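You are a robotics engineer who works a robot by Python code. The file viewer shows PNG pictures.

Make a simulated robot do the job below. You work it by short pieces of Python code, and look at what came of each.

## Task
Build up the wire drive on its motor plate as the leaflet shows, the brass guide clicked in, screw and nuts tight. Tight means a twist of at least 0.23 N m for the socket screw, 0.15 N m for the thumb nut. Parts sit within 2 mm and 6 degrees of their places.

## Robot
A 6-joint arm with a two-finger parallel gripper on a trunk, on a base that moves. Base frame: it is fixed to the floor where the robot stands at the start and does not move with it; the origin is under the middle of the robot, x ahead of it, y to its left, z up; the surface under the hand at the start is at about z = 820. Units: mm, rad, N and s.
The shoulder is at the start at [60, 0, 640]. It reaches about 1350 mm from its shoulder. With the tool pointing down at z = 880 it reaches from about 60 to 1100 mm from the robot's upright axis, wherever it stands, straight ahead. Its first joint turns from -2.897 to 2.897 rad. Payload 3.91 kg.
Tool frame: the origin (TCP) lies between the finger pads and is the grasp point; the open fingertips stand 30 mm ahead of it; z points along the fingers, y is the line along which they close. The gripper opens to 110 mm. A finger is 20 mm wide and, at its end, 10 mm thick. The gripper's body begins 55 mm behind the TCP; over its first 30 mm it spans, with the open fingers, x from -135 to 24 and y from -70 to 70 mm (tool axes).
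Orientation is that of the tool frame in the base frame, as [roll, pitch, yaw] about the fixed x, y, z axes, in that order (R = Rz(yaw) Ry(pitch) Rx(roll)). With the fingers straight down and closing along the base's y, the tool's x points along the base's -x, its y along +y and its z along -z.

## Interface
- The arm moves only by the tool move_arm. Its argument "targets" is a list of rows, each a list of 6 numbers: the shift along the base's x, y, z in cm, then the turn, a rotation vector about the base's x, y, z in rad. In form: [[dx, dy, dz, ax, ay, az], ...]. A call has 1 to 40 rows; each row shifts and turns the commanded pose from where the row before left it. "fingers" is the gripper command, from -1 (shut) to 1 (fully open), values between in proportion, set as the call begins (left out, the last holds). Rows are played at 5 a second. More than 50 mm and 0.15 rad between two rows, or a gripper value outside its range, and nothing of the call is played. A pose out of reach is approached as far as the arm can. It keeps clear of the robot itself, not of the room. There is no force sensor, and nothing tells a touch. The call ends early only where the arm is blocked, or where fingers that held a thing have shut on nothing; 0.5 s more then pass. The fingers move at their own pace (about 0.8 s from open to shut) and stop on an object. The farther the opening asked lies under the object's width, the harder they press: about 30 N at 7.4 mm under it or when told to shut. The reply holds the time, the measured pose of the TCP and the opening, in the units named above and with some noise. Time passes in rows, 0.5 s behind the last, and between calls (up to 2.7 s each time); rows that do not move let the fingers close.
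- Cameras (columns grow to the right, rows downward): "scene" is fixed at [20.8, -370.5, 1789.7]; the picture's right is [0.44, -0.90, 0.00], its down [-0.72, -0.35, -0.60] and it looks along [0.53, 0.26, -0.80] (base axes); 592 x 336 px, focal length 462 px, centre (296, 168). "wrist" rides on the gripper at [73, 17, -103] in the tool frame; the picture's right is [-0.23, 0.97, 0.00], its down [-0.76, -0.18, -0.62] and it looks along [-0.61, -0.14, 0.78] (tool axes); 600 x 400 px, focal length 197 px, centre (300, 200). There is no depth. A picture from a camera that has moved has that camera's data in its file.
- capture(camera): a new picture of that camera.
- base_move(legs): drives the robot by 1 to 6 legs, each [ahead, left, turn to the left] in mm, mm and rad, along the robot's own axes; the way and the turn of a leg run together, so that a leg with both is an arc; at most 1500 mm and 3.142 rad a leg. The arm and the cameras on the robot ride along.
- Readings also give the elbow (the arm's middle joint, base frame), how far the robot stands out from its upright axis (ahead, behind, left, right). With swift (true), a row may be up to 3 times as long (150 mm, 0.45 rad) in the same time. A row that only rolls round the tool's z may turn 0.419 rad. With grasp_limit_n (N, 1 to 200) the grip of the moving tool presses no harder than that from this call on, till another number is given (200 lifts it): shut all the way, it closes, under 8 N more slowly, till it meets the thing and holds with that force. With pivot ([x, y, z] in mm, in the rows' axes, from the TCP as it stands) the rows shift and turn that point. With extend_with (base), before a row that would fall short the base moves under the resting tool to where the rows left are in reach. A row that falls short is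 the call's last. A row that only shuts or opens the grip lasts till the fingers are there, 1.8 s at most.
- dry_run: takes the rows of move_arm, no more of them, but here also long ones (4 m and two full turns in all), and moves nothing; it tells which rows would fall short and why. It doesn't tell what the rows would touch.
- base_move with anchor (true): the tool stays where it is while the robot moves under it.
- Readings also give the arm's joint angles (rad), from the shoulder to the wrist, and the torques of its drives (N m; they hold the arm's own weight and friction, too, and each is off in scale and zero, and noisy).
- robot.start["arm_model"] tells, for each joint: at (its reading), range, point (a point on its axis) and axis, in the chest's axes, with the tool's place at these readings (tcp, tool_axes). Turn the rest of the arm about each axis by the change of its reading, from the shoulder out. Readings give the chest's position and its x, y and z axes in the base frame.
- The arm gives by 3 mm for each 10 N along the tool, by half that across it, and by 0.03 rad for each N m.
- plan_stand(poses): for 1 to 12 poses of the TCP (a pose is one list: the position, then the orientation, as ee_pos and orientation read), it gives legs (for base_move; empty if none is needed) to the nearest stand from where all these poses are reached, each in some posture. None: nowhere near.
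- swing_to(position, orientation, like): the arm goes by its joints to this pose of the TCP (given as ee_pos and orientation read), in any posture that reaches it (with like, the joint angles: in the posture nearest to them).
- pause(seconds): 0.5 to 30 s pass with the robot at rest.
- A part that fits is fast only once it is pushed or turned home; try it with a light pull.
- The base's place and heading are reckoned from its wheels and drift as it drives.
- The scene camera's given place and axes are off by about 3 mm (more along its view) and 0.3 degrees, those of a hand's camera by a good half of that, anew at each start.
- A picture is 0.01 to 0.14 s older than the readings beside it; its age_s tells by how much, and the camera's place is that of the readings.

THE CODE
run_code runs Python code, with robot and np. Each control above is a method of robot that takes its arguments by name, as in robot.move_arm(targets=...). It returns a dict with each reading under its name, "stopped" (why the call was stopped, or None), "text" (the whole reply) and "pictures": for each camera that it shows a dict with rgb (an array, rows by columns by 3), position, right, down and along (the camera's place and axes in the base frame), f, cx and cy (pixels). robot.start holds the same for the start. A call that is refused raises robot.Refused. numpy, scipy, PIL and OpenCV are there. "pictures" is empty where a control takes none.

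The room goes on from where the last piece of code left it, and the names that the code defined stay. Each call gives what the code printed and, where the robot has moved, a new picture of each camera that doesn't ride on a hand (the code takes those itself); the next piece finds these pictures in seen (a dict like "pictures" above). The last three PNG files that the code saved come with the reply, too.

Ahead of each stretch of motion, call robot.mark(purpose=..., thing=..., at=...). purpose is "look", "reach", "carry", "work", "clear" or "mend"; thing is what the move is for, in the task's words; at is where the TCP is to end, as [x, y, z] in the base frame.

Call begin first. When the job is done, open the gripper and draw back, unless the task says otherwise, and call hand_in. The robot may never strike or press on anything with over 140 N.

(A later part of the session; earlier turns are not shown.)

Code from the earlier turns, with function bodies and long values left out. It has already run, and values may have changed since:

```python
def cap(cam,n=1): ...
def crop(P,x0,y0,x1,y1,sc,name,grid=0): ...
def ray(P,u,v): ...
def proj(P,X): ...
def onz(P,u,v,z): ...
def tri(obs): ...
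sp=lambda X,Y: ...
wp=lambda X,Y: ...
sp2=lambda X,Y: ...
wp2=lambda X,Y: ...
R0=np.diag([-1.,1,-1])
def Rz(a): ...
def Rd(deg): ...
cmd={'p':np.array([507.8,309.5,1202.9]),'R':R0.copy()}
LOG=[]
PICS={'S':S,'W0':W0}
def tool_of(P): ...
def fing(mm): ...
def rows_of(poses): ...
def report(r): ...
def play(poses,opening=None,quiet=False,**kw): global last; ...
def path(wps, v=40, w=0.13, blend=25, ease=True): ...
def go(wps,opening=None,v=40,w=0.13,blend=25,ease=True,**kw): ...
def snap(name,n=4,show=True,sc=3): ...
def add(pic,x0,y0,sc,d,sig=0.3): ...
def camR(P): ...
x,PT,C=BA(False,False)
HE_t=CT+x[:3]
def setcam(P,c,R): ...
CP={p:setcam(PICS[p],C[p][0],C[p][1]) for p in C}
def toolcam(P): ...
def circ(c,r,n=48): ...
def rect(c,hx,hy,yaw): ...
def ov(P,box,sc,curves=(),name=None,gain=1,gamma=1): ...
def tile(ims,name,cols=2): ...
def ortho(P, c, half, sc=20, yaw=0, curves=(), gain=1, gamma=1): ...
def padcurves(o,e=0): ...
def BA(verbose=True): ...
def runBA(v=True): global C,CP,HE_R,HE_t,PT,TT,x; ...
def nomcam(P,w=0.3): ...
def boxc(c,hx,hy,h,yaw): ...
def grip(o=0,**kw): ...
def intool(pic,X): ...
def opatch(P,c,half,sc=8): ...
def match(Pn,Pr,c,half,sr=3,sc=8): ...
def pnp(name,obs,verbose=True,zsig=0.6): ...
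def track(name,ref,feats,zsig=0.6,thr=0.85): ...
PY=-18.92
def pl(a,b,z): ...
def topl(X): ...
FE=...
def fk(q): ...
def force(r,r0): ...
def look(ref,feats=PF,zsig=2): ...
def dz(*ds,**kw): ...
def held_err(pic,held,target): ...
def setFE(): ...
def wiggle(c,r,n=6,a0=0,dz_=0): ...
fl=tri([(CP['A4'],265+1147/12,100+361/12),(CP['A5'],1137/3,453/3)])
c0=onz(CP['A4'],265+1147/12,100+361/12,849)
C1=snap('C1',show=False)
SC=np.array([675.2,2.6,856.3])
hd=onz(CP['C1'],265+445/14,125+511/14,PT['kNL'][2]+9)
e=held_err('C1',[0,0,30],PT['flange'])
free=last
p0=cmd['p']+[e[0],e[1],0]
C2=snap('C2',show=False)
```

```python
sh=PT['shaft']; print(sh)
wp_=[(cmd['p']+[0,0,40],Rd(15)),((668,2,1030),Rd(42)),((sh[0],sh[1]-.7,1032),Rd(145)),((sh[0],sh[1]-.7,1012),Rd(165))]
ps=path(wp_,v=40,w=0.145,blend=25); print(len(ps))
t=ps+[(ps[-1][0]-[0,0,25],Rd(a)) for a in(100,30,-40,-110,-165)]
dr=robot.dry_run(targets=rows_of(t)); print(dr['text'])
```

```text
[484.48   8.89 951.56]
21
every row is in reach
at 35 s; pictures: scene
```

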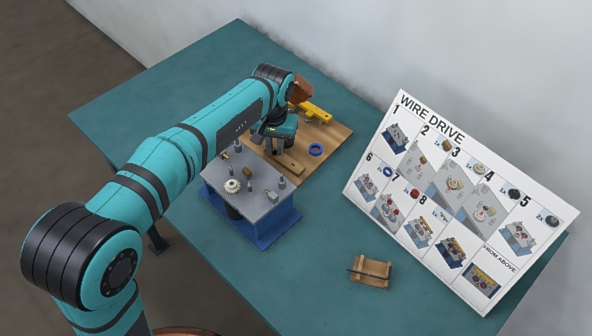

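```python
grip(0); C3=snap('C3',show=False)
robot.mark(purpose='carry',thing='socket screw',at=[484,8,996])
play(ps); C4=snap('C4',show=False)
tile([ov(toolcam(P),(265,120,335,190),11,[circ([0,0,24],5),circ([0,0,30],9)],gain=1.3,gamma=0.7) for P in(C3,C4)],'a.png')
ov(nomcam(C4),(130,0,450,220),5,[PT[k] for k in('shaft','postL','postR','studL','studR','BL_no','BR_no','BL_fo','BR_fo','BL_fi','BR_fi')],'b.png')
```

```text
t 35.9 cmd [674.67   1.75 879.7 ] ee-cmd [-0.57  1.75  0.  ] drot(mrad) [0.94 6.47 2.79] open 8.8 stop None
   q [-0.003, 0.059, 0.0, 1.855, 0.002, 1.229, -0.264] tau [1.99, -18.42, 0.25, -15.45, -0.42, -0.23, 0.11]
C3 cam tcp-cmd [-1.26  1.84  1.38] drot [0.68 5.66 4.59]
t 40.6 cmd [ 484.48    8.19 1012.  ] ee-cmd [-0.38  1.21  0.1 ] drot(mrad) [-1.8  -0.55 -3.2 ] open 8.7 stop None
   q [-0.023, -0.293, 0.0, 1.953, 0.0, 1.48, -2.854] tau [0.87, -6.26, 0.51, -17.02, 0.06, -0.05, 0.08]
C4 cam tcp-cmd [-1.27  0.49  1.34] drot [ 0.5   0.32 -1.77]
at 41 s; pictures: scene, a.png, b.png
```

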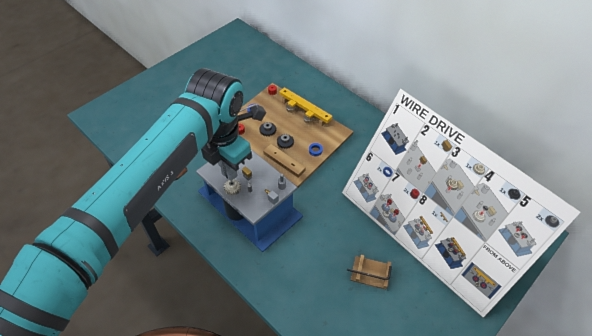

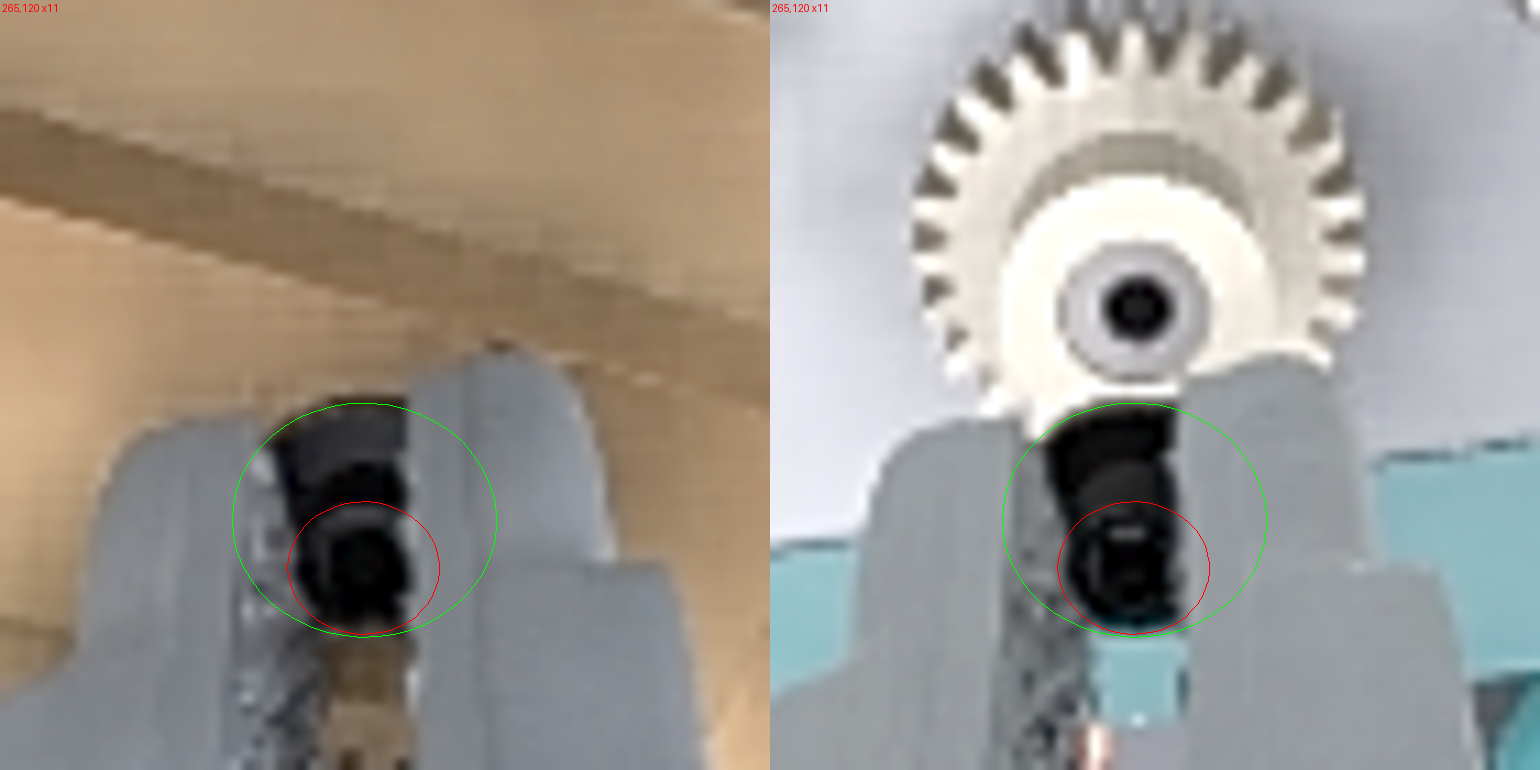

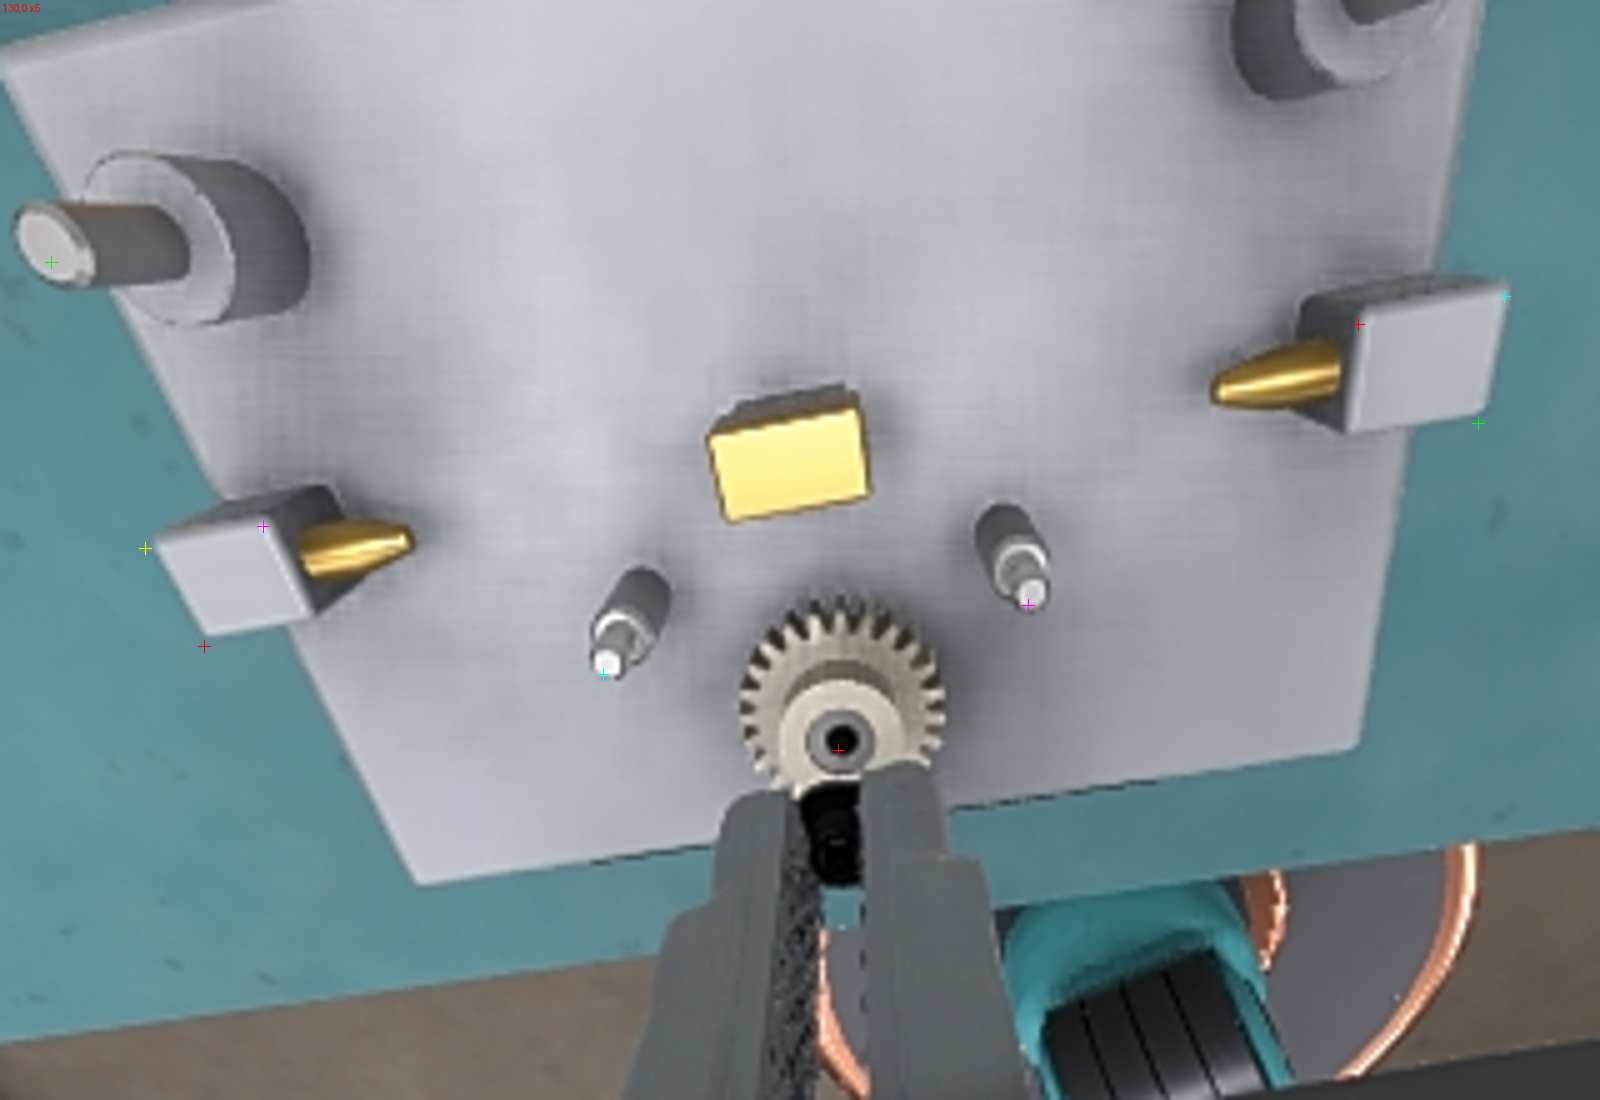

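```python
add('C4',265,120,11,{'shaft':(1138-770,308)},0.2)
add('C4',130,0,5,{'studL':(607,663),'studR':(1031,592),'postL':(49,245)},0.25)
add('C4',130,0,5,{'BL_fo':(152,539),'BL_no':(207,638),'BR_fo':(1510,284),'BR_no':(1486,413)},0.5)
add('C4',130,0,5,{'guide2':(790,463)},0.25)
add('L6',170,70,6,{'guide2':(819,797),'studL':(1036,673),'BL_no':(1497,608),'BL_fo':(1484,696),'BR_no':(239,845),'pNR':(76,433),'pNL':(1487,90)},0.4)
runBA(); setFE()
for k in PT:
    if k[0] in'pBsg': print(k,PT[k],topl(PT[k]))
print(intool('C4',PT['shaft']))
```

```text
cost 108.92947386582529 n 356 handeye [-2.72  0.6   3.03 -0.29  0.11 -3.  ] +- [0.3  0.2  0.49 1.04 1.32 1.16] scene [ 0.26 -0.73  0.48 -1.21 -2.51 -7.38] fing [ 0.77 -0.15] off [-0.35  0.45  0.28  1.05  1.27 -1.37]
A1 [-0.8   0.16  0.36  1.49  0.26  0.44] (array([0.37, 0.75, 0.39]), array([ 0.84,  0.81, -2.32]))
A2 [-2.01 -0.37  0.07  1.57 -0.27  0.63] (array([-0.34,  0.19, -0.54]), array([-1.59,  0.94,  1.93]))
A3 [ 1.05  0.39 -0.12  1.84 -0.29  0.35] (array([-0.45,  0.29,  0.14]), array([-1.22,  2.73, -1.81]))
A4 [ 0.15  0.56 -0.02  0.13 -0.39  0.75] (array([-0.72, -0.6 ,  0.48]), array([ 1.12,  1.26, -3.85]))
A5 [ 0.09 -0.12 -0.52 -0.81 -1.5  -0.52] (array([-1.28,  0.09, -0.22]), array([ 1.61,  4.74, -3.09]))
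A7 [-0.57 -0.33  0.58  1.    0.51 -0.11] (array([0.33, 0.78, 0.49]), array([-1.36, -1.23,  0.65]))
B1 [-0.04  0.21 -0.58 -0.26  0.28  1.35] (array([-0.4 ,  0.68,  0.99]), array([ 4.03,  1.14, -0.89]))
B2 [-0.16 -0.06  0.35 -0.64 -1.03  1.03] (array([-0.74,  0.64,  0.23]), array([ 2.18,  2.56, -2.27]))
B3 [-0.09 -0.82 -0.24 -0.39 -1.    0.28] (array([-0.33,  0.79,  0.3 ]), array([ 1.8 ,  3.05, -1.87]))
B4 [ 0.4  -1.19 -0.2  -1.99  1.18 -1.16] (array([-0.38,  0.4 , -0.1 ]), array([ 2.02, -1.31,  0.29]))
C1 [ 0.45  0.23  0.12 -0.15 -0.49  0.32] (array([0.35, 0.59, 0.15]), array([ 0.25,  1.73, -4.44]))
C4 [ 0.29  0.18 -0.44  0.85  0.26  0.04] (array([-0.97,  0.67,  0.9 ]), array([ 1.34,  0.58, -1.72]))
L6 [ 0.87  0.59  0.41 -0.76  0.99 -1.17] (array([-0.02,  0.46,  0.39]), array([ 2.39, -0.31,  2.09]))
W0 [-0.2   0.34  0.2  -0.46  1.81 -0.78] 
  out ('L6', 'guide2') [4.63 0.03]
BL_fi [557.27  66.86 953.32] [ 25.92  78.86 953.32]
BL_fo [563.31  84.6  953.8 ] [ 25.88  97.6  953.8 ]
BL_no [549.05  89.06 953.74] [ 10.95  97.2  953.74]
BR_fi [506.25 -82.18 953.33] [ 25.99 -78.67 953.33]
BR_fo [500.41 -99.41 953.81] [ 26.05 -96.87 953.81]
BR_no [486.4  -94.78 953.74] [ 11.29 -97.03 953.74]
gear1 [746.67  63.06 854.28] [206.31 136.68 854.28]
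gear2 [728.9    0.35 854.27] [209.85  71.6  854.27]
guide [660.47 -55.92 863.19] [163.36  -3.82 863.19]
guide2 [526.79  -6.34 956.74] [ 20.82  -0.27 956.74]
pFL [616.28  68.04 930.44] [ 81.36  99.11 930.44]
pFR [ 553.48 -120.71  927.75] [ 83.15 -99.81 927.75]
pNL [491.62 111.29 927.93] [-50.59  99.6  927.93]
pNR [427.64 -75.68 930.58] [-50.49 -98.01 930.58]
pinion [ 830.89 -117.38  853.42] [344.49  -6.7  853.42]
postL [586.53  53.05 975.2 ] [ 58.08  75.28 975.2 ]
postR [537.57 -89.2  975.2 ] [ 57.89 -75.16 975.2 ]
shaft [484.67   8.45 950.46] [-23.82   0.06 950.46]
slot [526.68  -5.87 941.52] [ 20.57   0.14 941.52]
studL [517.53  31.08 964.39] [ -0.07  32.12 964.39]
studR [496.83 -29.74 964.38] [  0.07 -32.12 964.38]
[ 1.28  0.17 62.44]
at 41 s; pictures: none, as the robot has not moved
```

```python
sh=PT['shaft']; FE['guide2']=(PT['guide2'],13); FE['pinF']=(pl(-23.8+15,0,939.5),6)
e=held_err('C4',[0,0,46],sh)
go([(cmd['p']+e,cmd['R'])],v=10); free=last
PF2=['studL','studR','BL','BR','nozL','nozR','guide2','pinF','postL']
n=look('C4',PF2,0.6); print(intool(n,sh))
ov(CP[n],(265,120,335,190),11,[circ(sh,6),circ(sh,11)],'a.png')
```

```text
t 41.6 cmd [485.67   7.72 995.56] ee-cmd [ 0.33  1.58 -1.06] drot(mrad) [-1.8  -0.55 -4.2 ] open 8.7 stop None
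   q [-0.023, -0.288, 0.0, 1.981, -0.002, 1.449, -2.854] tau [0.62, -6.02, 0.72, -17.01, 0.01, -0.06, 0.01]
L10 seen-cmd [ 0.11  0.74  0.21  0.35  1.05 -2.76] res [ 0.2 -1.2 -0.2  0.7 -0.2  0.4 -0.4  0.1  0.5 -0.5 -0.1  0.2 -0.1  0.4  0.3 -0.3]
   studL:0.88 studR:0.83 BL:0.99 BR:0.99 nozL:0.98 nozR:0.96 guide2:0.96 pinF:0.94 postL:0.97
[-1.01  0.3  45.31]
at 42 s; pictures: scene, a.png
```

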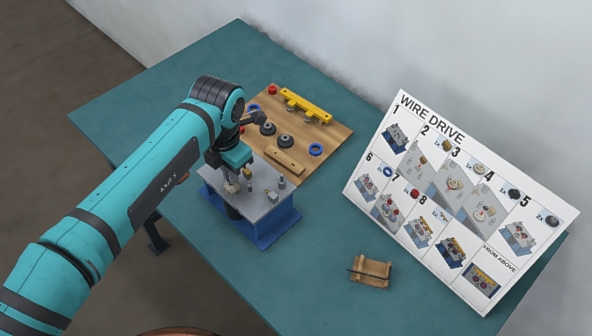

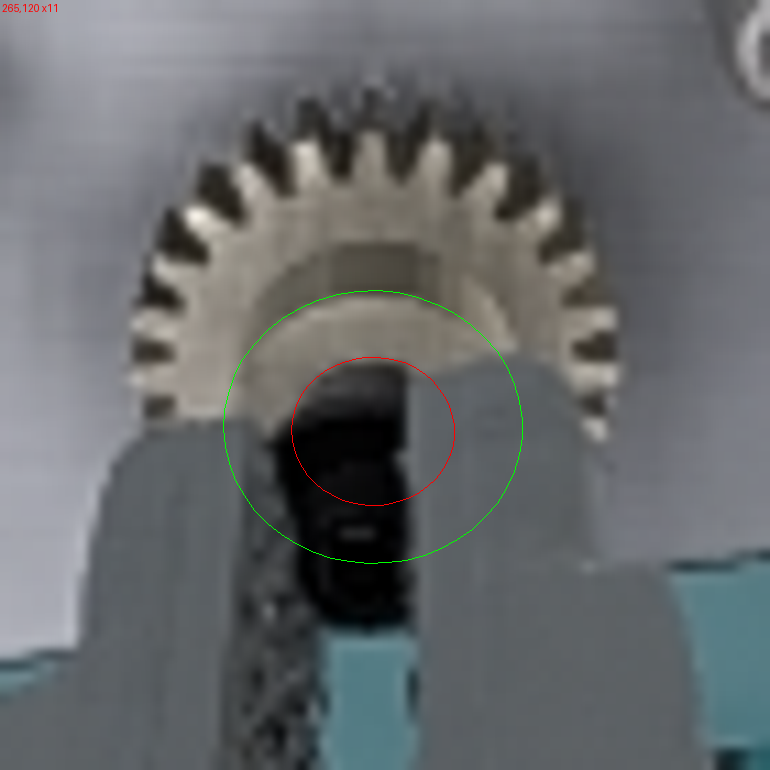

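```python
e=held_err(n,[0,0,45],sh); p0=cmd['p']+[e[0],e[1],0]
play([(p0+[0,0,d],cmd['R']) for d in(-0.3,-2,-4.5)]); print('F',force(last,free))
n=look('L10',PF2); print(intool(n,sh))
```

```text
t 42.6 cmd [484.61   7.69 991.06] ee-cmd [ 0.79  2.01 -0.36] drot(mrad) [-2.32 -2.48 -4.2 ] open 8.7 stop None
   q [-0.023, -0.291, 0.0, 1.99, -0.002, 1.44, -2.854] tau [1.58, -5.27, 0.21, -17.13, 0.17, 0.13, 0.1]
F [ 0.67 -0.4  -0.17]
L11 seen-cmd [-0.53  0.95  0.42 -0.17  0.72 -2.48] res [ 0.2  0.3  0.2  0.1 -0.2 -0.3 -0.3 -0.  -0.2 -0.3  0.3  0.  -0.  -0.2 -0.2 -0.2  0.1  0.4]
   studL:0.95 studR:0.94 BL:1.00 BR:0.99 nozL:0.99 nozR:0.98 guide2:0.98 pinF:0.92 postL:0.98
[ 0.65  0.02 41.02]
at 43 s; pictures: scene
```

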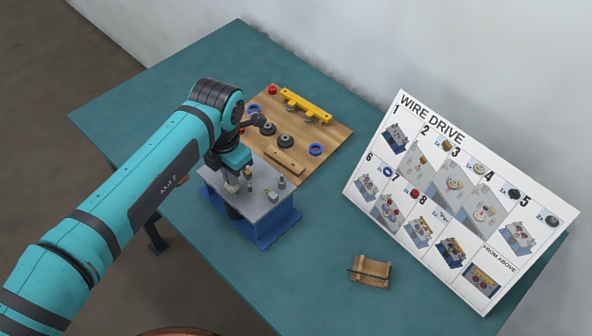

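```python
p0=cmd['p']+[0.25,0,0]
play([(p0+[0,0,d],cmd['R']) for d in(-1.5,-3.5)]); print('F',force(last,free))
n=look('L10',PF2); print(intool(n,sh))
ov(toolcam(PICS[n]),(265,120,335,190),10,[circ([0,0,24],5),circ([0,0,30],9)],'a.png',gain=1.3,gamma=0.7)
```

```text
t 43.4 cmd [484.86   7.69 987.56] ee-cmd [ 0.84  0.91 -0.36] drot(mrad) [-2.32 -2.48 -4.2 ] open 8.7 stop None
   q [-0.021, -0.291, 0.0, 1.997, 0.0, 1.435, -2.855] tau [0.36, -6.36, 0.62, -17.25, -0.22, 0.19, 0.16]
F [ 0.99  0.85 -0.81]
L12 seen-cmd [-0.42  0.49  0.6   0.2   0.61 -2.47] res [ 0.3 -0.4  0.4  0.8 -0.6 -0.2 -0.2 -0.3 -0.3 -0.2  0.1  0.1  0.1 -0.2 -0.2  0.   0.3  0.3]
   studL:0.95 studR:0.88 BL:0.99 BR:0.99 nozL:0.99 nozR:0.99 guide2:0.98 pinF:0.90 postL:0.97
[ 0.18 -0.31 37.71]
at 43 s; pictures: scene, a.png
```

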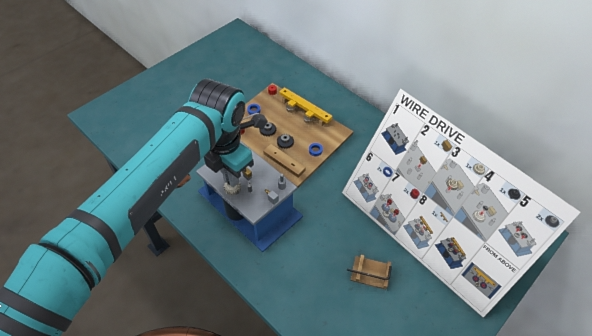

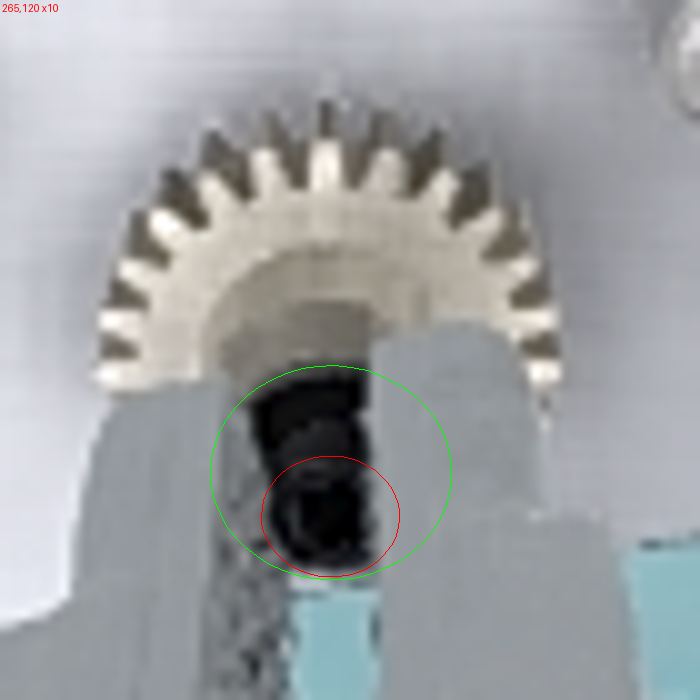

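```python
dz(-1.5,-3)
n=look('L12',PF2); print(intool(n,sh))
```

```text
t 44.0 cmd [484.86   7.69 984.56] ee-cmd [0.14 0.71 0.84] drot(mrad) [-2.32 -2.48 -4.2 ] open 8.7 stop None
   q [-0.021, -0.29, 0.0, 1.998, 0.0, 1.431, -2.855] tau [1.3, -4.2, 0.51, -14.98, -0.48, 0.36, 0.16]
   F [1.57 2.05 3.24]
L13 seen-cmd [-0.15  0.64  2.51 -0.5   0.44 -1.95] res [-0.1  0.  -0.1 -0.   0.   0.2 -0.1  0.1  0.5 -0.1 -0.1 -0.1  0.2 -0.1  0.2  0.3 -0.2 -0.1]
   studL:0.98 studR:0.92 BL:1.00 BR:1.00 nozL:0.99 nozR:0.99 guide2:0.98 pinF:0.94 postL:0.98
[-0.06 -0.12 36.61]
at 44 s; pictures: scene
```

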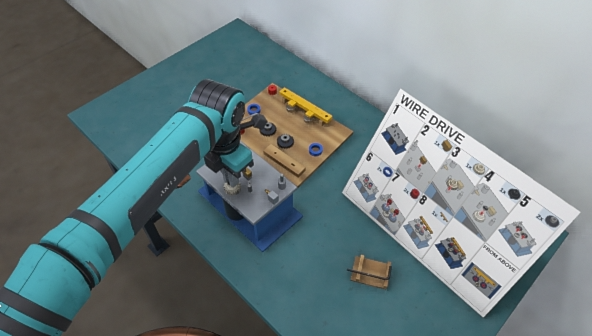

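```python
robot.mark(purpose='work',thing='socket screw',at=[485,8,984])
def yaw_now(): 
    M=cmd['R']@R0.T; return np.degrees(np.arctan2(M[1,0],M[0,0]))
def rollposes(a0,a1,w=0.40,p=None):
    T=abs(np.radians(a1-a0))/w; n=1
    while True:
        s=np.array([min(1,(i+0.8)/1.8,(n-i-0.3)/1.8) for i in range(n)])
        if s.sum()>=T: break
        n+=1
    p=cmd['p'].copy() if p is None else np.array(p)
    return [(p,Rd(a0+(a1-a0)*t)) for t in np.cumsum(s)/s.sum()]
play(rollposes(165,-165,0.3)); print('F',force(last,free))
n=look('L13',PF2); print(intool(n,sh))
ov(toolcam(PICS[n]),(265,120,335,190),10,[circ([0,0,24],5),circ([0,0,30],9)],'a.png',gain=1.3,gamma=0.7)
```

```text
t 48.6 cmd [484.86   7.69 984.56] ee-cmd [0.54 1.91 0.94] drot(mrad) [-1.02 -2.34 -1.8 ] open 8.7 stop None
   q [-0.023, -0.291, 0.0, 2.0, -0.002, 1.428, 2.902] tau [2.23, -6.07, 1.37, -15.07, -0.8, 0.93, -0.03]
F [3.97 3.54 1.73]
L14 seen-cmd [-0.39  0.4   1.5  -0.98 -0.82  1.35] res [-1.6 -0.2 -0.2 -0.9  4.6  1.8  1.9  0.8 -3.2 -2.2]
   studL:0.76 studR:0.36 BL:0.95 BR:0.96 nozL:0.91 nozR:0.88 guide2:0.84 pinF:0.89 postL:0.00
[ 0.26 -0.33 35.6 ]
at 49 s; pictures: scene, a.png
```

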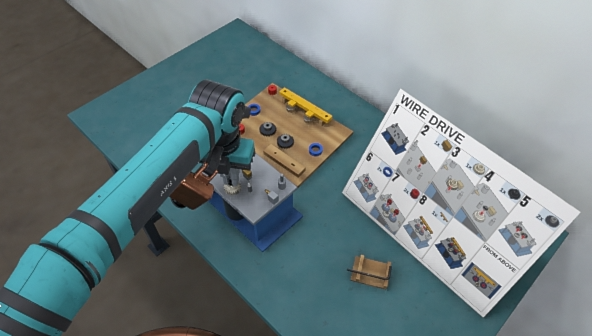

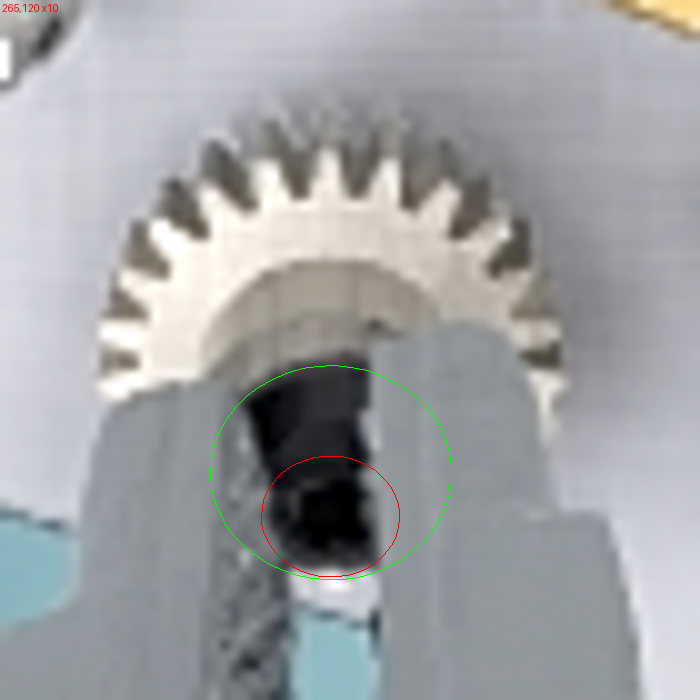

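```python
dz(1.5,3.0)
n=look('L14',PF2); print(intool(n,sh))
```

```text
t 49.3 cmd [484.86   7.69 987.56] ee-cmd [ 0.54  2.01 -2.06] drot(mrad) [-1.02 -2.34 -1.8 ] open 8.7 stop None
   q [-0.024, -0.291, 0.0, 2.0, -0.002, 1.429, 2.906] tau [1.33, -7.31, 1.03, -19.29, -0.41, 0.34, 0.06]
   F [ 1.51  1.79 -4.52]
L15 seen-cmd [-0.37  0.44 -1.49 -1.37  0.58 -1.51] res [-0.2  0.1  0.8  0.1 -0.2  0.1  0.1  0.3  0.4  0.  -0.5 -0.5 -0.1 -0.1 -0.2 -0.2]
   studL:0.98 studR:0.91 BL:1.00 BR:1.00 nozL:0.99 nozR:0.99 guide2:1.00 pinF:0.99 postL:0.00
[ 0.28 -0.3  35.61]
at 49 s; pictures: scene
```

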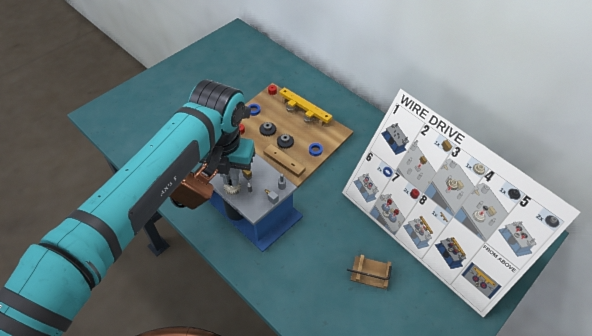

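```python
def stroke(p,o,a0=165,a1=-165,w=0.41,back_from=None):
    a=yaw_now() if back_from is None else back_from
    play([(np.array(p,float),cmd['R'])],opening=o,quiet=True)
    play(rollposes(a,a0,0.41),quiet=True); t0=last['joint torques'][6]
    grip(0,quiet=True); t1=last['joint torques'][6]
    play(rollposes(a0,a1,w)); print('   F',force(last,free),'tau7 before',t0,t1)
pS=np.array([485.05,7.95,986.0]); 
for k in range(2):
    stroke(pS,16); pS[2]-=0.92
    n=look('L15',PF2); print(intool(n,sh))
ov(toolcam(PICS[n]),(265,120,335,190),10,[circ([0,0,24],5),circ([0,0,30],9)],'a.png',gain=1.3,gamma=0.7)
```

```text
t 57.9 cmd [485.05   7.95 986.  ] ee-cmd [ 0.45  1.75 -0.3 ] drot(mrad) [-5.21  1.73 -8.79] open 8.0 stop None
   q [-0.026, -0.29, 0.0, 2.0, -0.005, 1.431, 2.915] tau [-0.12, -6.17, 0.66, -18.89, 1.08, -0.28, 0.11]
   F [-0.88 -4.29 -2.7 ] tau7 before 0.2 0.13
L16 seen-cmd [-0.86  0.13 -0.4  -3.51  2.15 -8.16] res [ 0.  -0.2 -0.8  0.2  0.2 -0.2  0.3 -0.2  0.1 -0.   0.3  0.   0.2  0.1 -0.5  0.4]
   studL:0.94 studR:0.90 BL:1.00 BR:0.99 nozL:1.00 nozR:0.99 guide2:0.98 pinF:0.96 postL:0.00
[ 0.66 -0.34 35.13]
t 66.3 cmd [485.05   7.95 985.08] ee-cmd [-1.25  1.95 -0.78] drot(mrad) [-4.5   2.94 -4.79] open 8.8 stop None
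   q [-0.026, -0.288, 0.0, 2.0, -0.007, 1.433, 2.911] tau [0.03, -5.88, 0.63, -18.34, 1.07, -0.65, 0.14]
   F [-2.33 -4.26 -1.25] tau7 before 0.24 0.05
L17 seen-cmd [-0.9   0.19 -0.09 -5.38  5.88 -3.68] res [ 0.2 -0.  -1.1  0.3 -0.  -0.1  0.2 -0.1  0.3 -0.1  0.2 -0.1  0.1  0.  -0.2  0.2]
   studL:0.95 studR:0.89 BL:1.00 BR:0.99 nozL:0.99 nozR:0.99 guide2:0.98 pinF:0.97 postL:0.00
[ 0.82 -0.3  34.53]
at 66 s; pictures: scene, a.png
```

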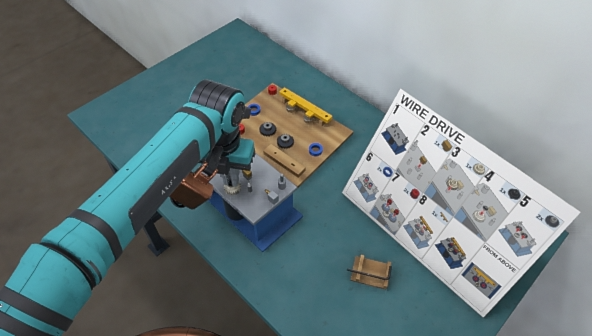

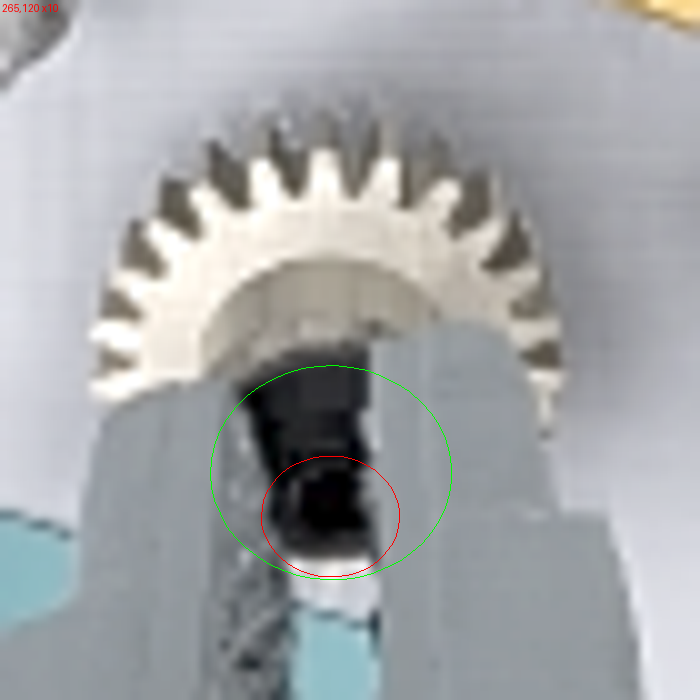

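```python
pS[:2]=[485.0,7.85]; pS[2]-=0.3
stroke(pS,16); pS[2]-=0.92
n=look('L15',PF2); print(intool(n,sh))
ov(toolcam(PICS[n]),(265,120,335,190),10,[circ([0,0,24],5),circ([0,0,30],9)],'a.png',gain=1.3,gamma=0.7)
```

```text
t 74.8 cmd [485.     7.85 983.86] ee-cmd [-1.2   0.85 -0.46] drot(mrad) [-1.73 -3.57 -3.8 ] open 8.7 stop None
   q [-0.024, -0.291, 0.0, 2.005, -0.003, 1.424, 2.909] tau [-0.7, -8.02, 0.92, -18.32, 0.28, 0.16, 0.01]
   F [ 1.02 -1.29 -3.02] tau7 before 0.13 0.09
L18 seen-cmd [-0.82  0.26 -0.39 -2.21 -1.5  -3.85] res [ 0.  -0.3 -0.4  0.3  0.2 -0.2  0.2 -0.4 -0.   0.3  0.2 -0.1  0.1 -0.  -0.2  0.3]
   studL:0.96 studR:0.88 BL:1.00 BR:0.99 nozL:0.99 nozR:0.99 guide2:0.99 pinF:0.98 postL:0.00
[ 0.53 -0.28 33.01]
at 75 s; pictures: scene, a.png
```

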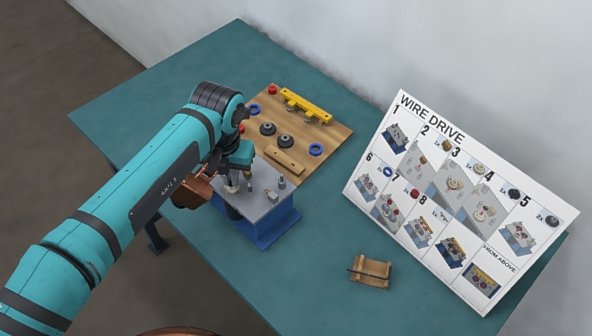

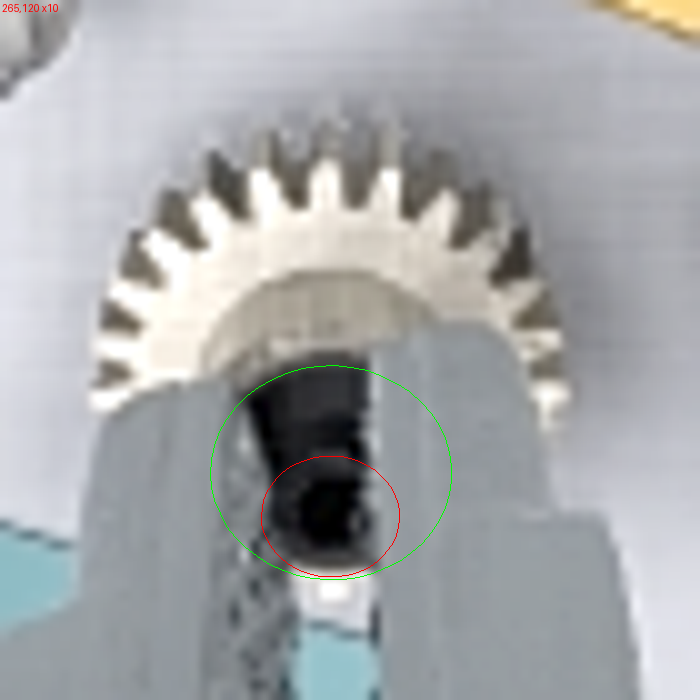

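```python
stroke(pS,16); pS[2]-=0.92
n=look('L15',PF2); print(intool(n,sh))
ov(toolcam(PICS[n]),(265,120,335,190),10,[circ([0,0,24],5),circ([0,0,30],9)],'a.png',gain=1.3,gamma=0.7)
print([(round(l[2]['joint angles'][6],1),l[2]['joint torques'][6]) for l in LOG])
```

```text
t 83.3 cmd [485.     7.85 982.94] ee-cmd [-1.    0.75  0.26] drot(mrad) [-1.8   0.56 -3.8 ] open 8.2 stop None
   q [-0.024, -0.29, 0.0, 2.004, -0.003, 1.426, 2.909] tau [0.35, -6.44, 0.89, -16.47, 0.54, 0.44, 0.05]
   F [ 2.11 -2.04  0.04] tau7 before 0.15 -0.02
L19 seen-cmd [-0.66  0.24  0.23 -2.16  2.02 -3.98] res [ 0.  -0.2 -0.4 -0.8  0.1 -0.1  0.5 -0.2  0.2  0.1 -0.   0.2 -0.   0.  -0.2  0.9]
   studL:0.95 studR:0.93 BL:1.00 BR:0.99 nozL:0.99 nozR:0.99 guide2:0.99 pinF:0.96 postL:0.00
[ 0.49 -0.32 32.71]
[(0.5, 0.13), (0.3, 0.06), (0.2, 0.15), (0.2, 0.12), (0.2, 0.08), (0.2, 0.08), (0.3, 0.04), (0.3, 0.15), (0.3, 0.06), (0.3, 0.14), (0.3, 0.06), (0.3, 0.21), (0.3, 0.01), (0.3, 0.14), (-0.5, 0.16), (-0.6, 0.21), (-0.6, 0.13), (-0.6, 0.11), (0.3, 0.14), (0.3, 0.19), (0.3, 0.07), (0.4, 0.11), (0.3, 0.2), (0.3, 0.09), (-0.3, 0.24), (-0.3, 0.06), (-0.3, 0.11), (-2.9, 0.08), (-2.9, 0.01), (-2.9, 0.1), (-2.9, 0.16), (-2.9, 0.16), (2.9, -0.03), (2.9, 0.06), (2.9, 0.11), (-2.9, 0.2), (-2.9, 0.13), (2.9, 0.11), (2.9, 0.08), (-2.9, 0.24), (-2.9, 0.05), (2.9, 0.14), (2.9, 0.05), (-2.9, 0.13), (-2.9, 0.09), (2.9, 0.01), (2.9, 0.1), (-2.9, 0.15), (-2.9, -0.02), (2.9, 0.05)]
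at 83 s; pictures: scene, a.png
```

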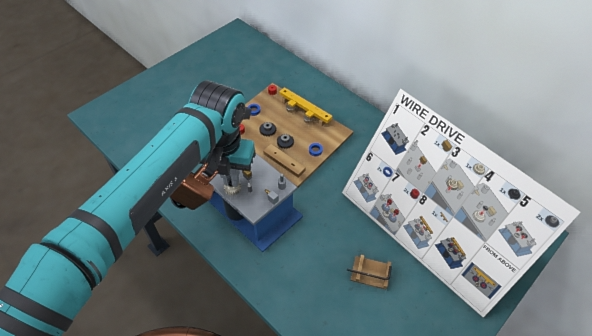

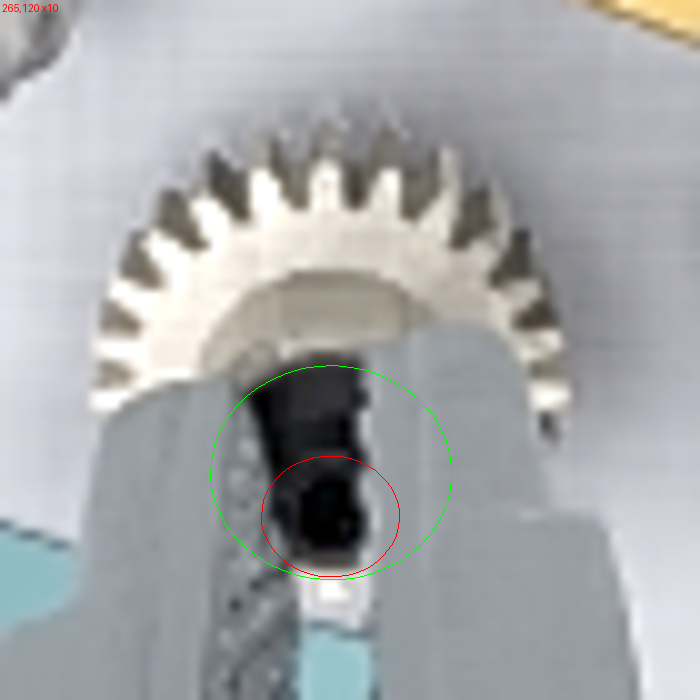

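```python
P=cap('wrist',30); PICS[n]['rgb']=P['rgb']; PICS[n]['flt']=P['flt']; CP[n]['rgb']=P['rgb']; CP[n]['flt']=P['flt']
def orthoF(P,c,half,sc=30,lo=0,hi=60,curves=(),yaw=0):
    Q=dict(P); Q['rgb']=np.clip(255*np.clip((P['flt']-lo)/(hi-lo),0,1)**0.7,0,255).astype(np.uint8); return ortho(Q,c,half,sc,yaw,curves)
top=sh+[0,0,8.5]
tile([orthoF(CP[k],top,12,20,0,90,[circ(top,5)]) for k in('L13','L15','L16','L17','L18','L19')],'a.png',3)
```

```text
at 83 s; pictures: a.png
```

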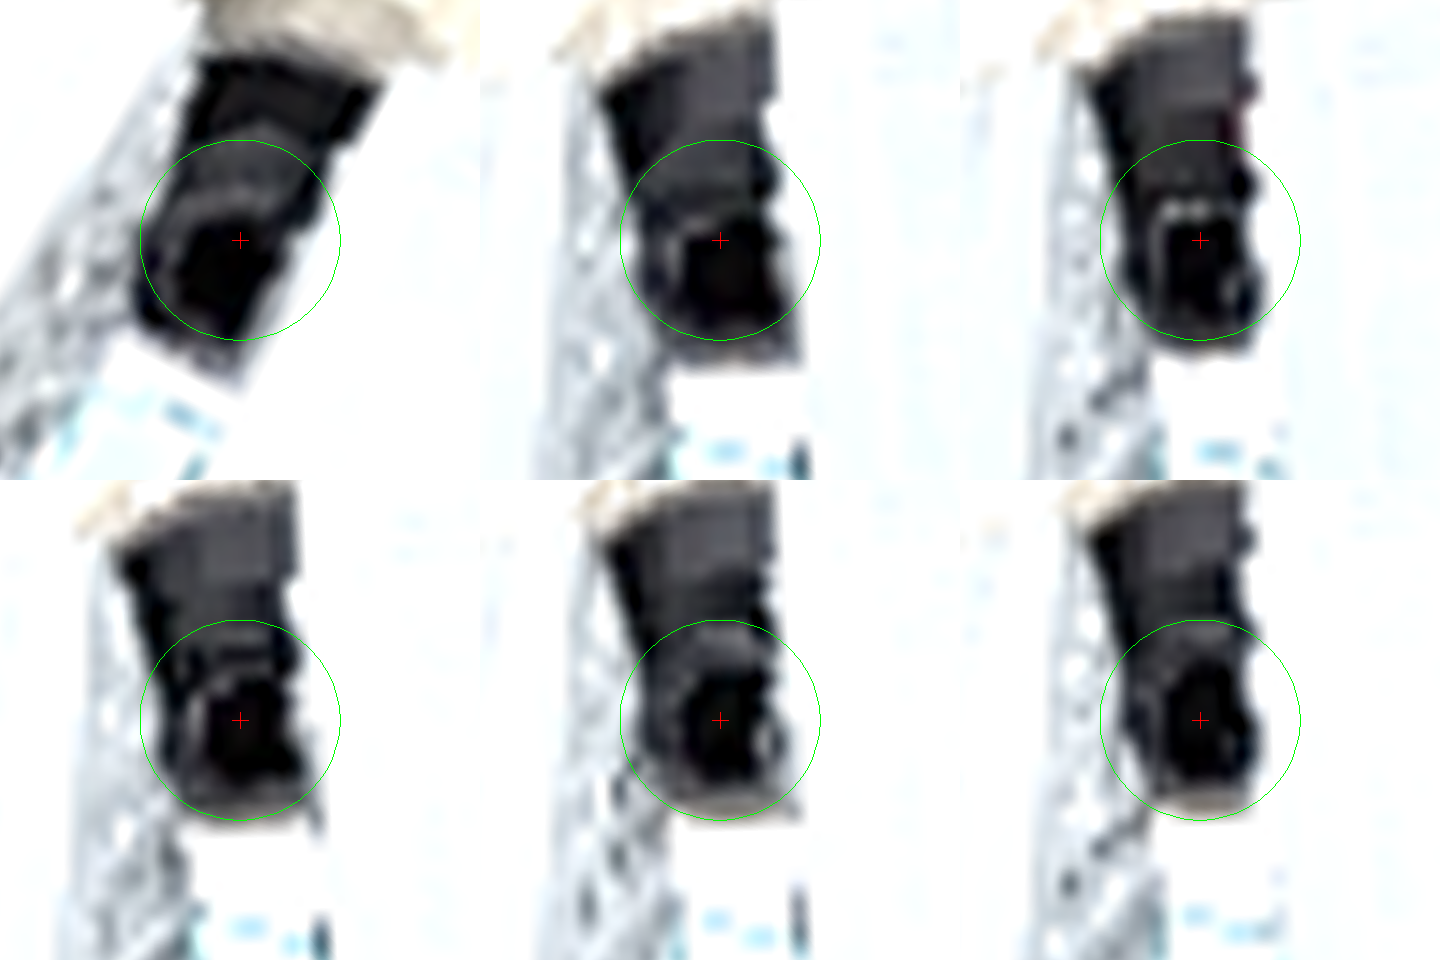

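```python
p=cmd['p'].copy(); play([(p,Rd(a)) for a in(-166,-167,-167.6,-168)])
n=look('L19',PF2); print(intool(n,sh))
```

```text
t 84.4 cmd [485.     7.85 982.94] ee-cmd [-1.2   0.75  0.26] drot(mrad) [-6.86  0.59 -2.43] open 8.2 stop None
   q [-0.026, -0.29, 0.0, 2.004, -0.007, 1.426, 2.964] tau [-0.37, -6.17, 1.22, -16.67, 0.43, 0.41, 0.14]
L20 seen-cmd [-0.84  0.37  0.22 -6.02  0.88 -2.72] res [-0.   0.5  0.3 -0.  -0.1  0.1 -0.4 -0.3  0.1 -0.1  0.1 -0.2  0.1  0.2]
   studL:0.88 studR:0.78 BL:0.99 BR:0.99 nozL:0.99 nozR:0.99 guide2:0.98 pinF:0.95 postL:0.00
[ 0.61 -0.3  32.7 ]
at 84 s; pictures: scene
```

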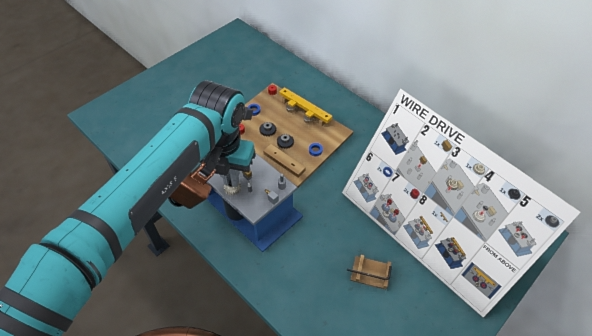

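```python
robot.mark(purpose='clear',thing='socket screw',at=[485,8,990])
play([(cmd['p']+[0,0,0.5],cmd['R']),(cmd['p']+[0,0,3],cmd['R'])],opening=30)
n=look('L19',PF2); P=cap('wrist',20)
for D in(PICS,CP): D[n]['rgb']=P['rgb']; D[n]['flt']=P['flt']
top=sh+[0,0,8]; scr=np.r_[PT['flange'][:2],PT['kNL'][2]]
def comp(Pc,base,yaw): 
    return orthoF(Pc,base+[0,0,8],15,24,0,130,[circ(base+[0,0,8],5)]+[np.array([onz(Pc,*proj(Pc,X),base[2]+8) for X in circ(base+[0,0,h],r)]) for h,r in((0,9),)],yaw)
tile([comp(CP[n],sh,-168-13),comp(CP['C1'],scr,15-13)],'a.png')
```

```text
t 85.4 cmd [485.     7.85 985.94] ee-cmd [-0.2   1.45 -0.34] drot(mrad) [ 1.31  6.4  -5.45] open 30.3 stop None
   q [-0.021, -0.288, 0.0, 1.998, 0.002, 1.436, 2.958] tau [1.01, -5.64, 0.82, -17.55, 0.01, 0.21, 0.04]
L21 seen-cmd [-1.14  0.35  0.18  0.93  4.22 -4.55] res [ 0.7 -0.1 -0.4  0.2 -0.2  0.  -0.2 -0.  -0.5 -0.   0.2 -0.1  0.6 -0. ]
   studL:0.87 studR:0.77 BL:0.99 BR:0.99 nozL:0.99 nozR:0.98 guide2:0.97 pinF:0.96 postL:0.00
at 85 s; pictures: scene, a.png
```

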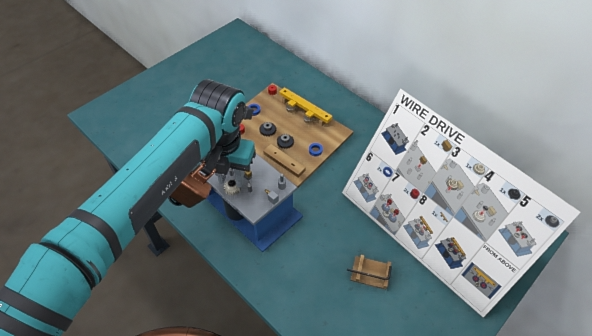

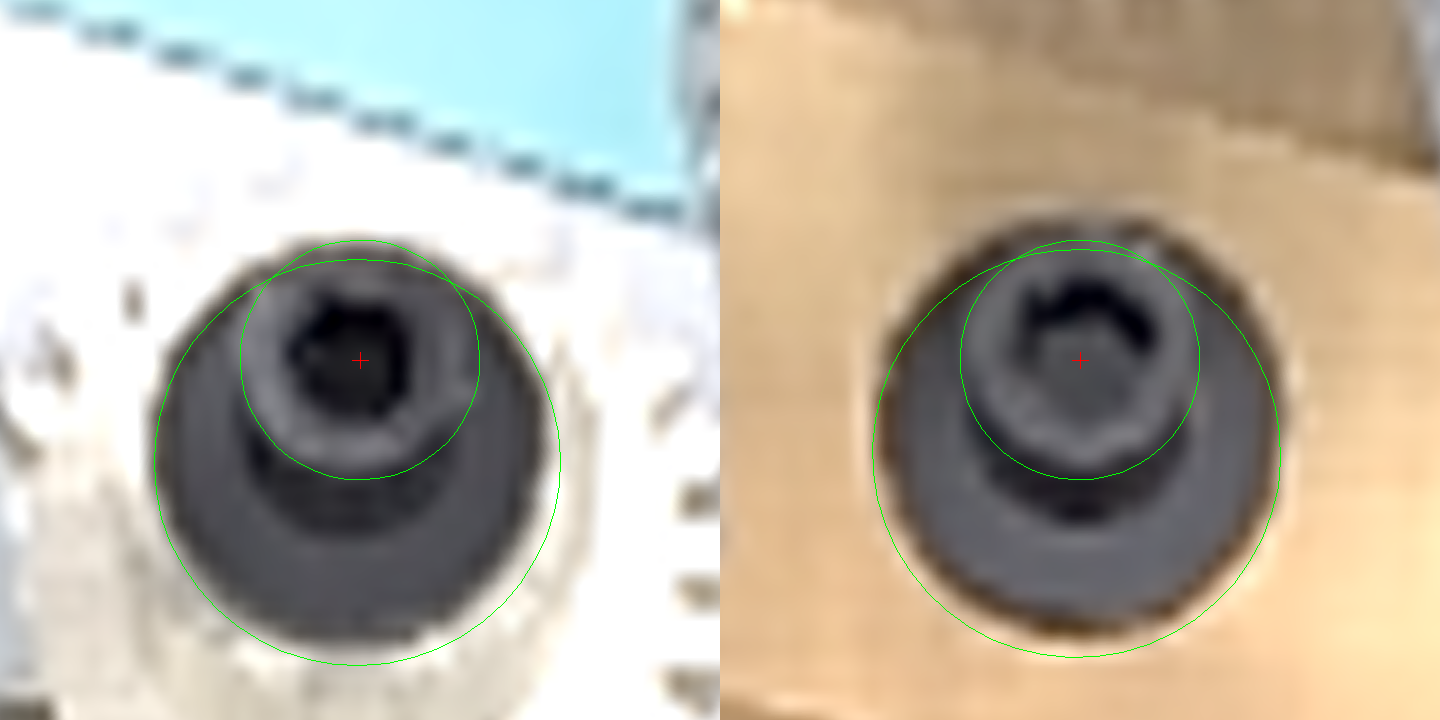

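```python
from scipy.ndimage import map_coordinates
def samp(P,X):
    uv=proj(P,X)-0.5; return map_coordinates(P['flt'].mean(2),[uv[...,1],uv[...,0]],order=3,mode='nearest')
def edge_r(P,c,angs,r0,r1,sign=1):
    rs=np.arange(r0,r1,0.02); out=[]
    for a in np.radians(angs):
        v=samp(P,np.array(c)+rs[:,None]*[np.cos(a),np.sin(a),0]); g=sign*np.gradient(v); i=g.argmax()
        w=np.clip(g-0.4*g[i],0,None)*(np.abs(rs-rs[i])<0.9); out.append((w@rs)/w.sum())
    return np.array(out)
for k in('L13','L14','L15','L16','L17','L18','L19','L20','L21'):
    d=CP[k]['position']-sh; a=np.degrees(np.arctan2(d[1],d[0]))
    r=edge_r(CP[k],sh,a+np.arange(-8,25,3),4,10); r2=edge_r(CP[k],sh,a+np.arange(-8,25,3),13,17.5)
    r3=edge_r(CP[k],sh+[0,0,8],a+180+np.arange(-12,13,3),3.5,8.5)
    print(k,'flange',r.mean().round(2),'hub foot',r2.mean().round(2),'diff',(r2-r).mean().round(2),'head far',r3.mean().round(2))
```

```text
L13 flange 6.32 hub foot 14.76 diff 8.43 head far 7.27
L14 flange 6.88 hub foot 14.41 diff 7.53 head far 6.96
L15 flange 6.87 hub foot 14.41 diff 7.54 head far 6.97
L16 flange 7.31 hub foot 14.48 diff 7.16 head far 6.63
L17 flange 7.88 hub foot 14.47 diff 6.6 head far 5.88
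L18 flange 8.25 hub foot 14.48 diff 6.24 head far 5.74
L19 flange 8.41 hub foot 14.61 diff 6.2 head far 5.4
L20 flange 8.43 hub foot 14.63 diff 6.2 head far 5.56
L21 flange 8.33 hub foot 14.64 diff 6.3 head far 5.06
at 85 s; pictures: none, as the robot has not moved
```

```python
KE=tri([(CP['S'],)+sp2(195,395)[1:],(CP['W0'],)+wp2(545,240)[1:],(CP['A3'],292/3,370/3),(CP['A2'],425/3,523/3),(CP['A1'],324/3,526/3)]);print(KE)
KS=tri([(CP['S'],)+sp2(888,338)[1:],(CP['W0'],)+wp2(458,555)[1:],(CP['A3'],301/3,525/3),(CP['A2'],420/3,633/3),(CP['A1'],313/3,618/3)]);print(KS)
c=np.array([480,-335,(KE[0][2]+KS[0][2])/2])
tile([ortho(CP[k],c,60,6,0,gamma=0.75) for k in('A1','A2','A3','S')],'a.png')
print(c)
print('table',tri([(CP['A4'],571/3,357/3),(CP['A5'],443/3,385/3),(CP['C1'],100+147/3,40+399/3)]),tri([(CP['A4'],571/3,357/3),(CP['A5'],443/3,385/3)]))
```

```text
(array([ 456.69, -288.28,  841.28]), array([ 0.07, -0.04,  0.12,  0.16, -0.35,  0.16, -0.01, -0.39,  0.31,  0.07]))
(array([ 505.17, -371.58,  842.47]), array([ 0.05,  0.22,  0.14,  0.13, -0.41, -0.46,  0.05,  0.21,  0.46,  0.45]))
[ 480.   -335.    841.88]
table (array([599.43,   4.53, 999.73]), array([ 255.97,  -77.66, -100.52,   26.38,   96.25,   12.21])) (array([ 586.24, -157.32,  818.52]), array([-0.22, -0.71,  0.15,  0.53]))
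at 85 s; pictures: a.png
```

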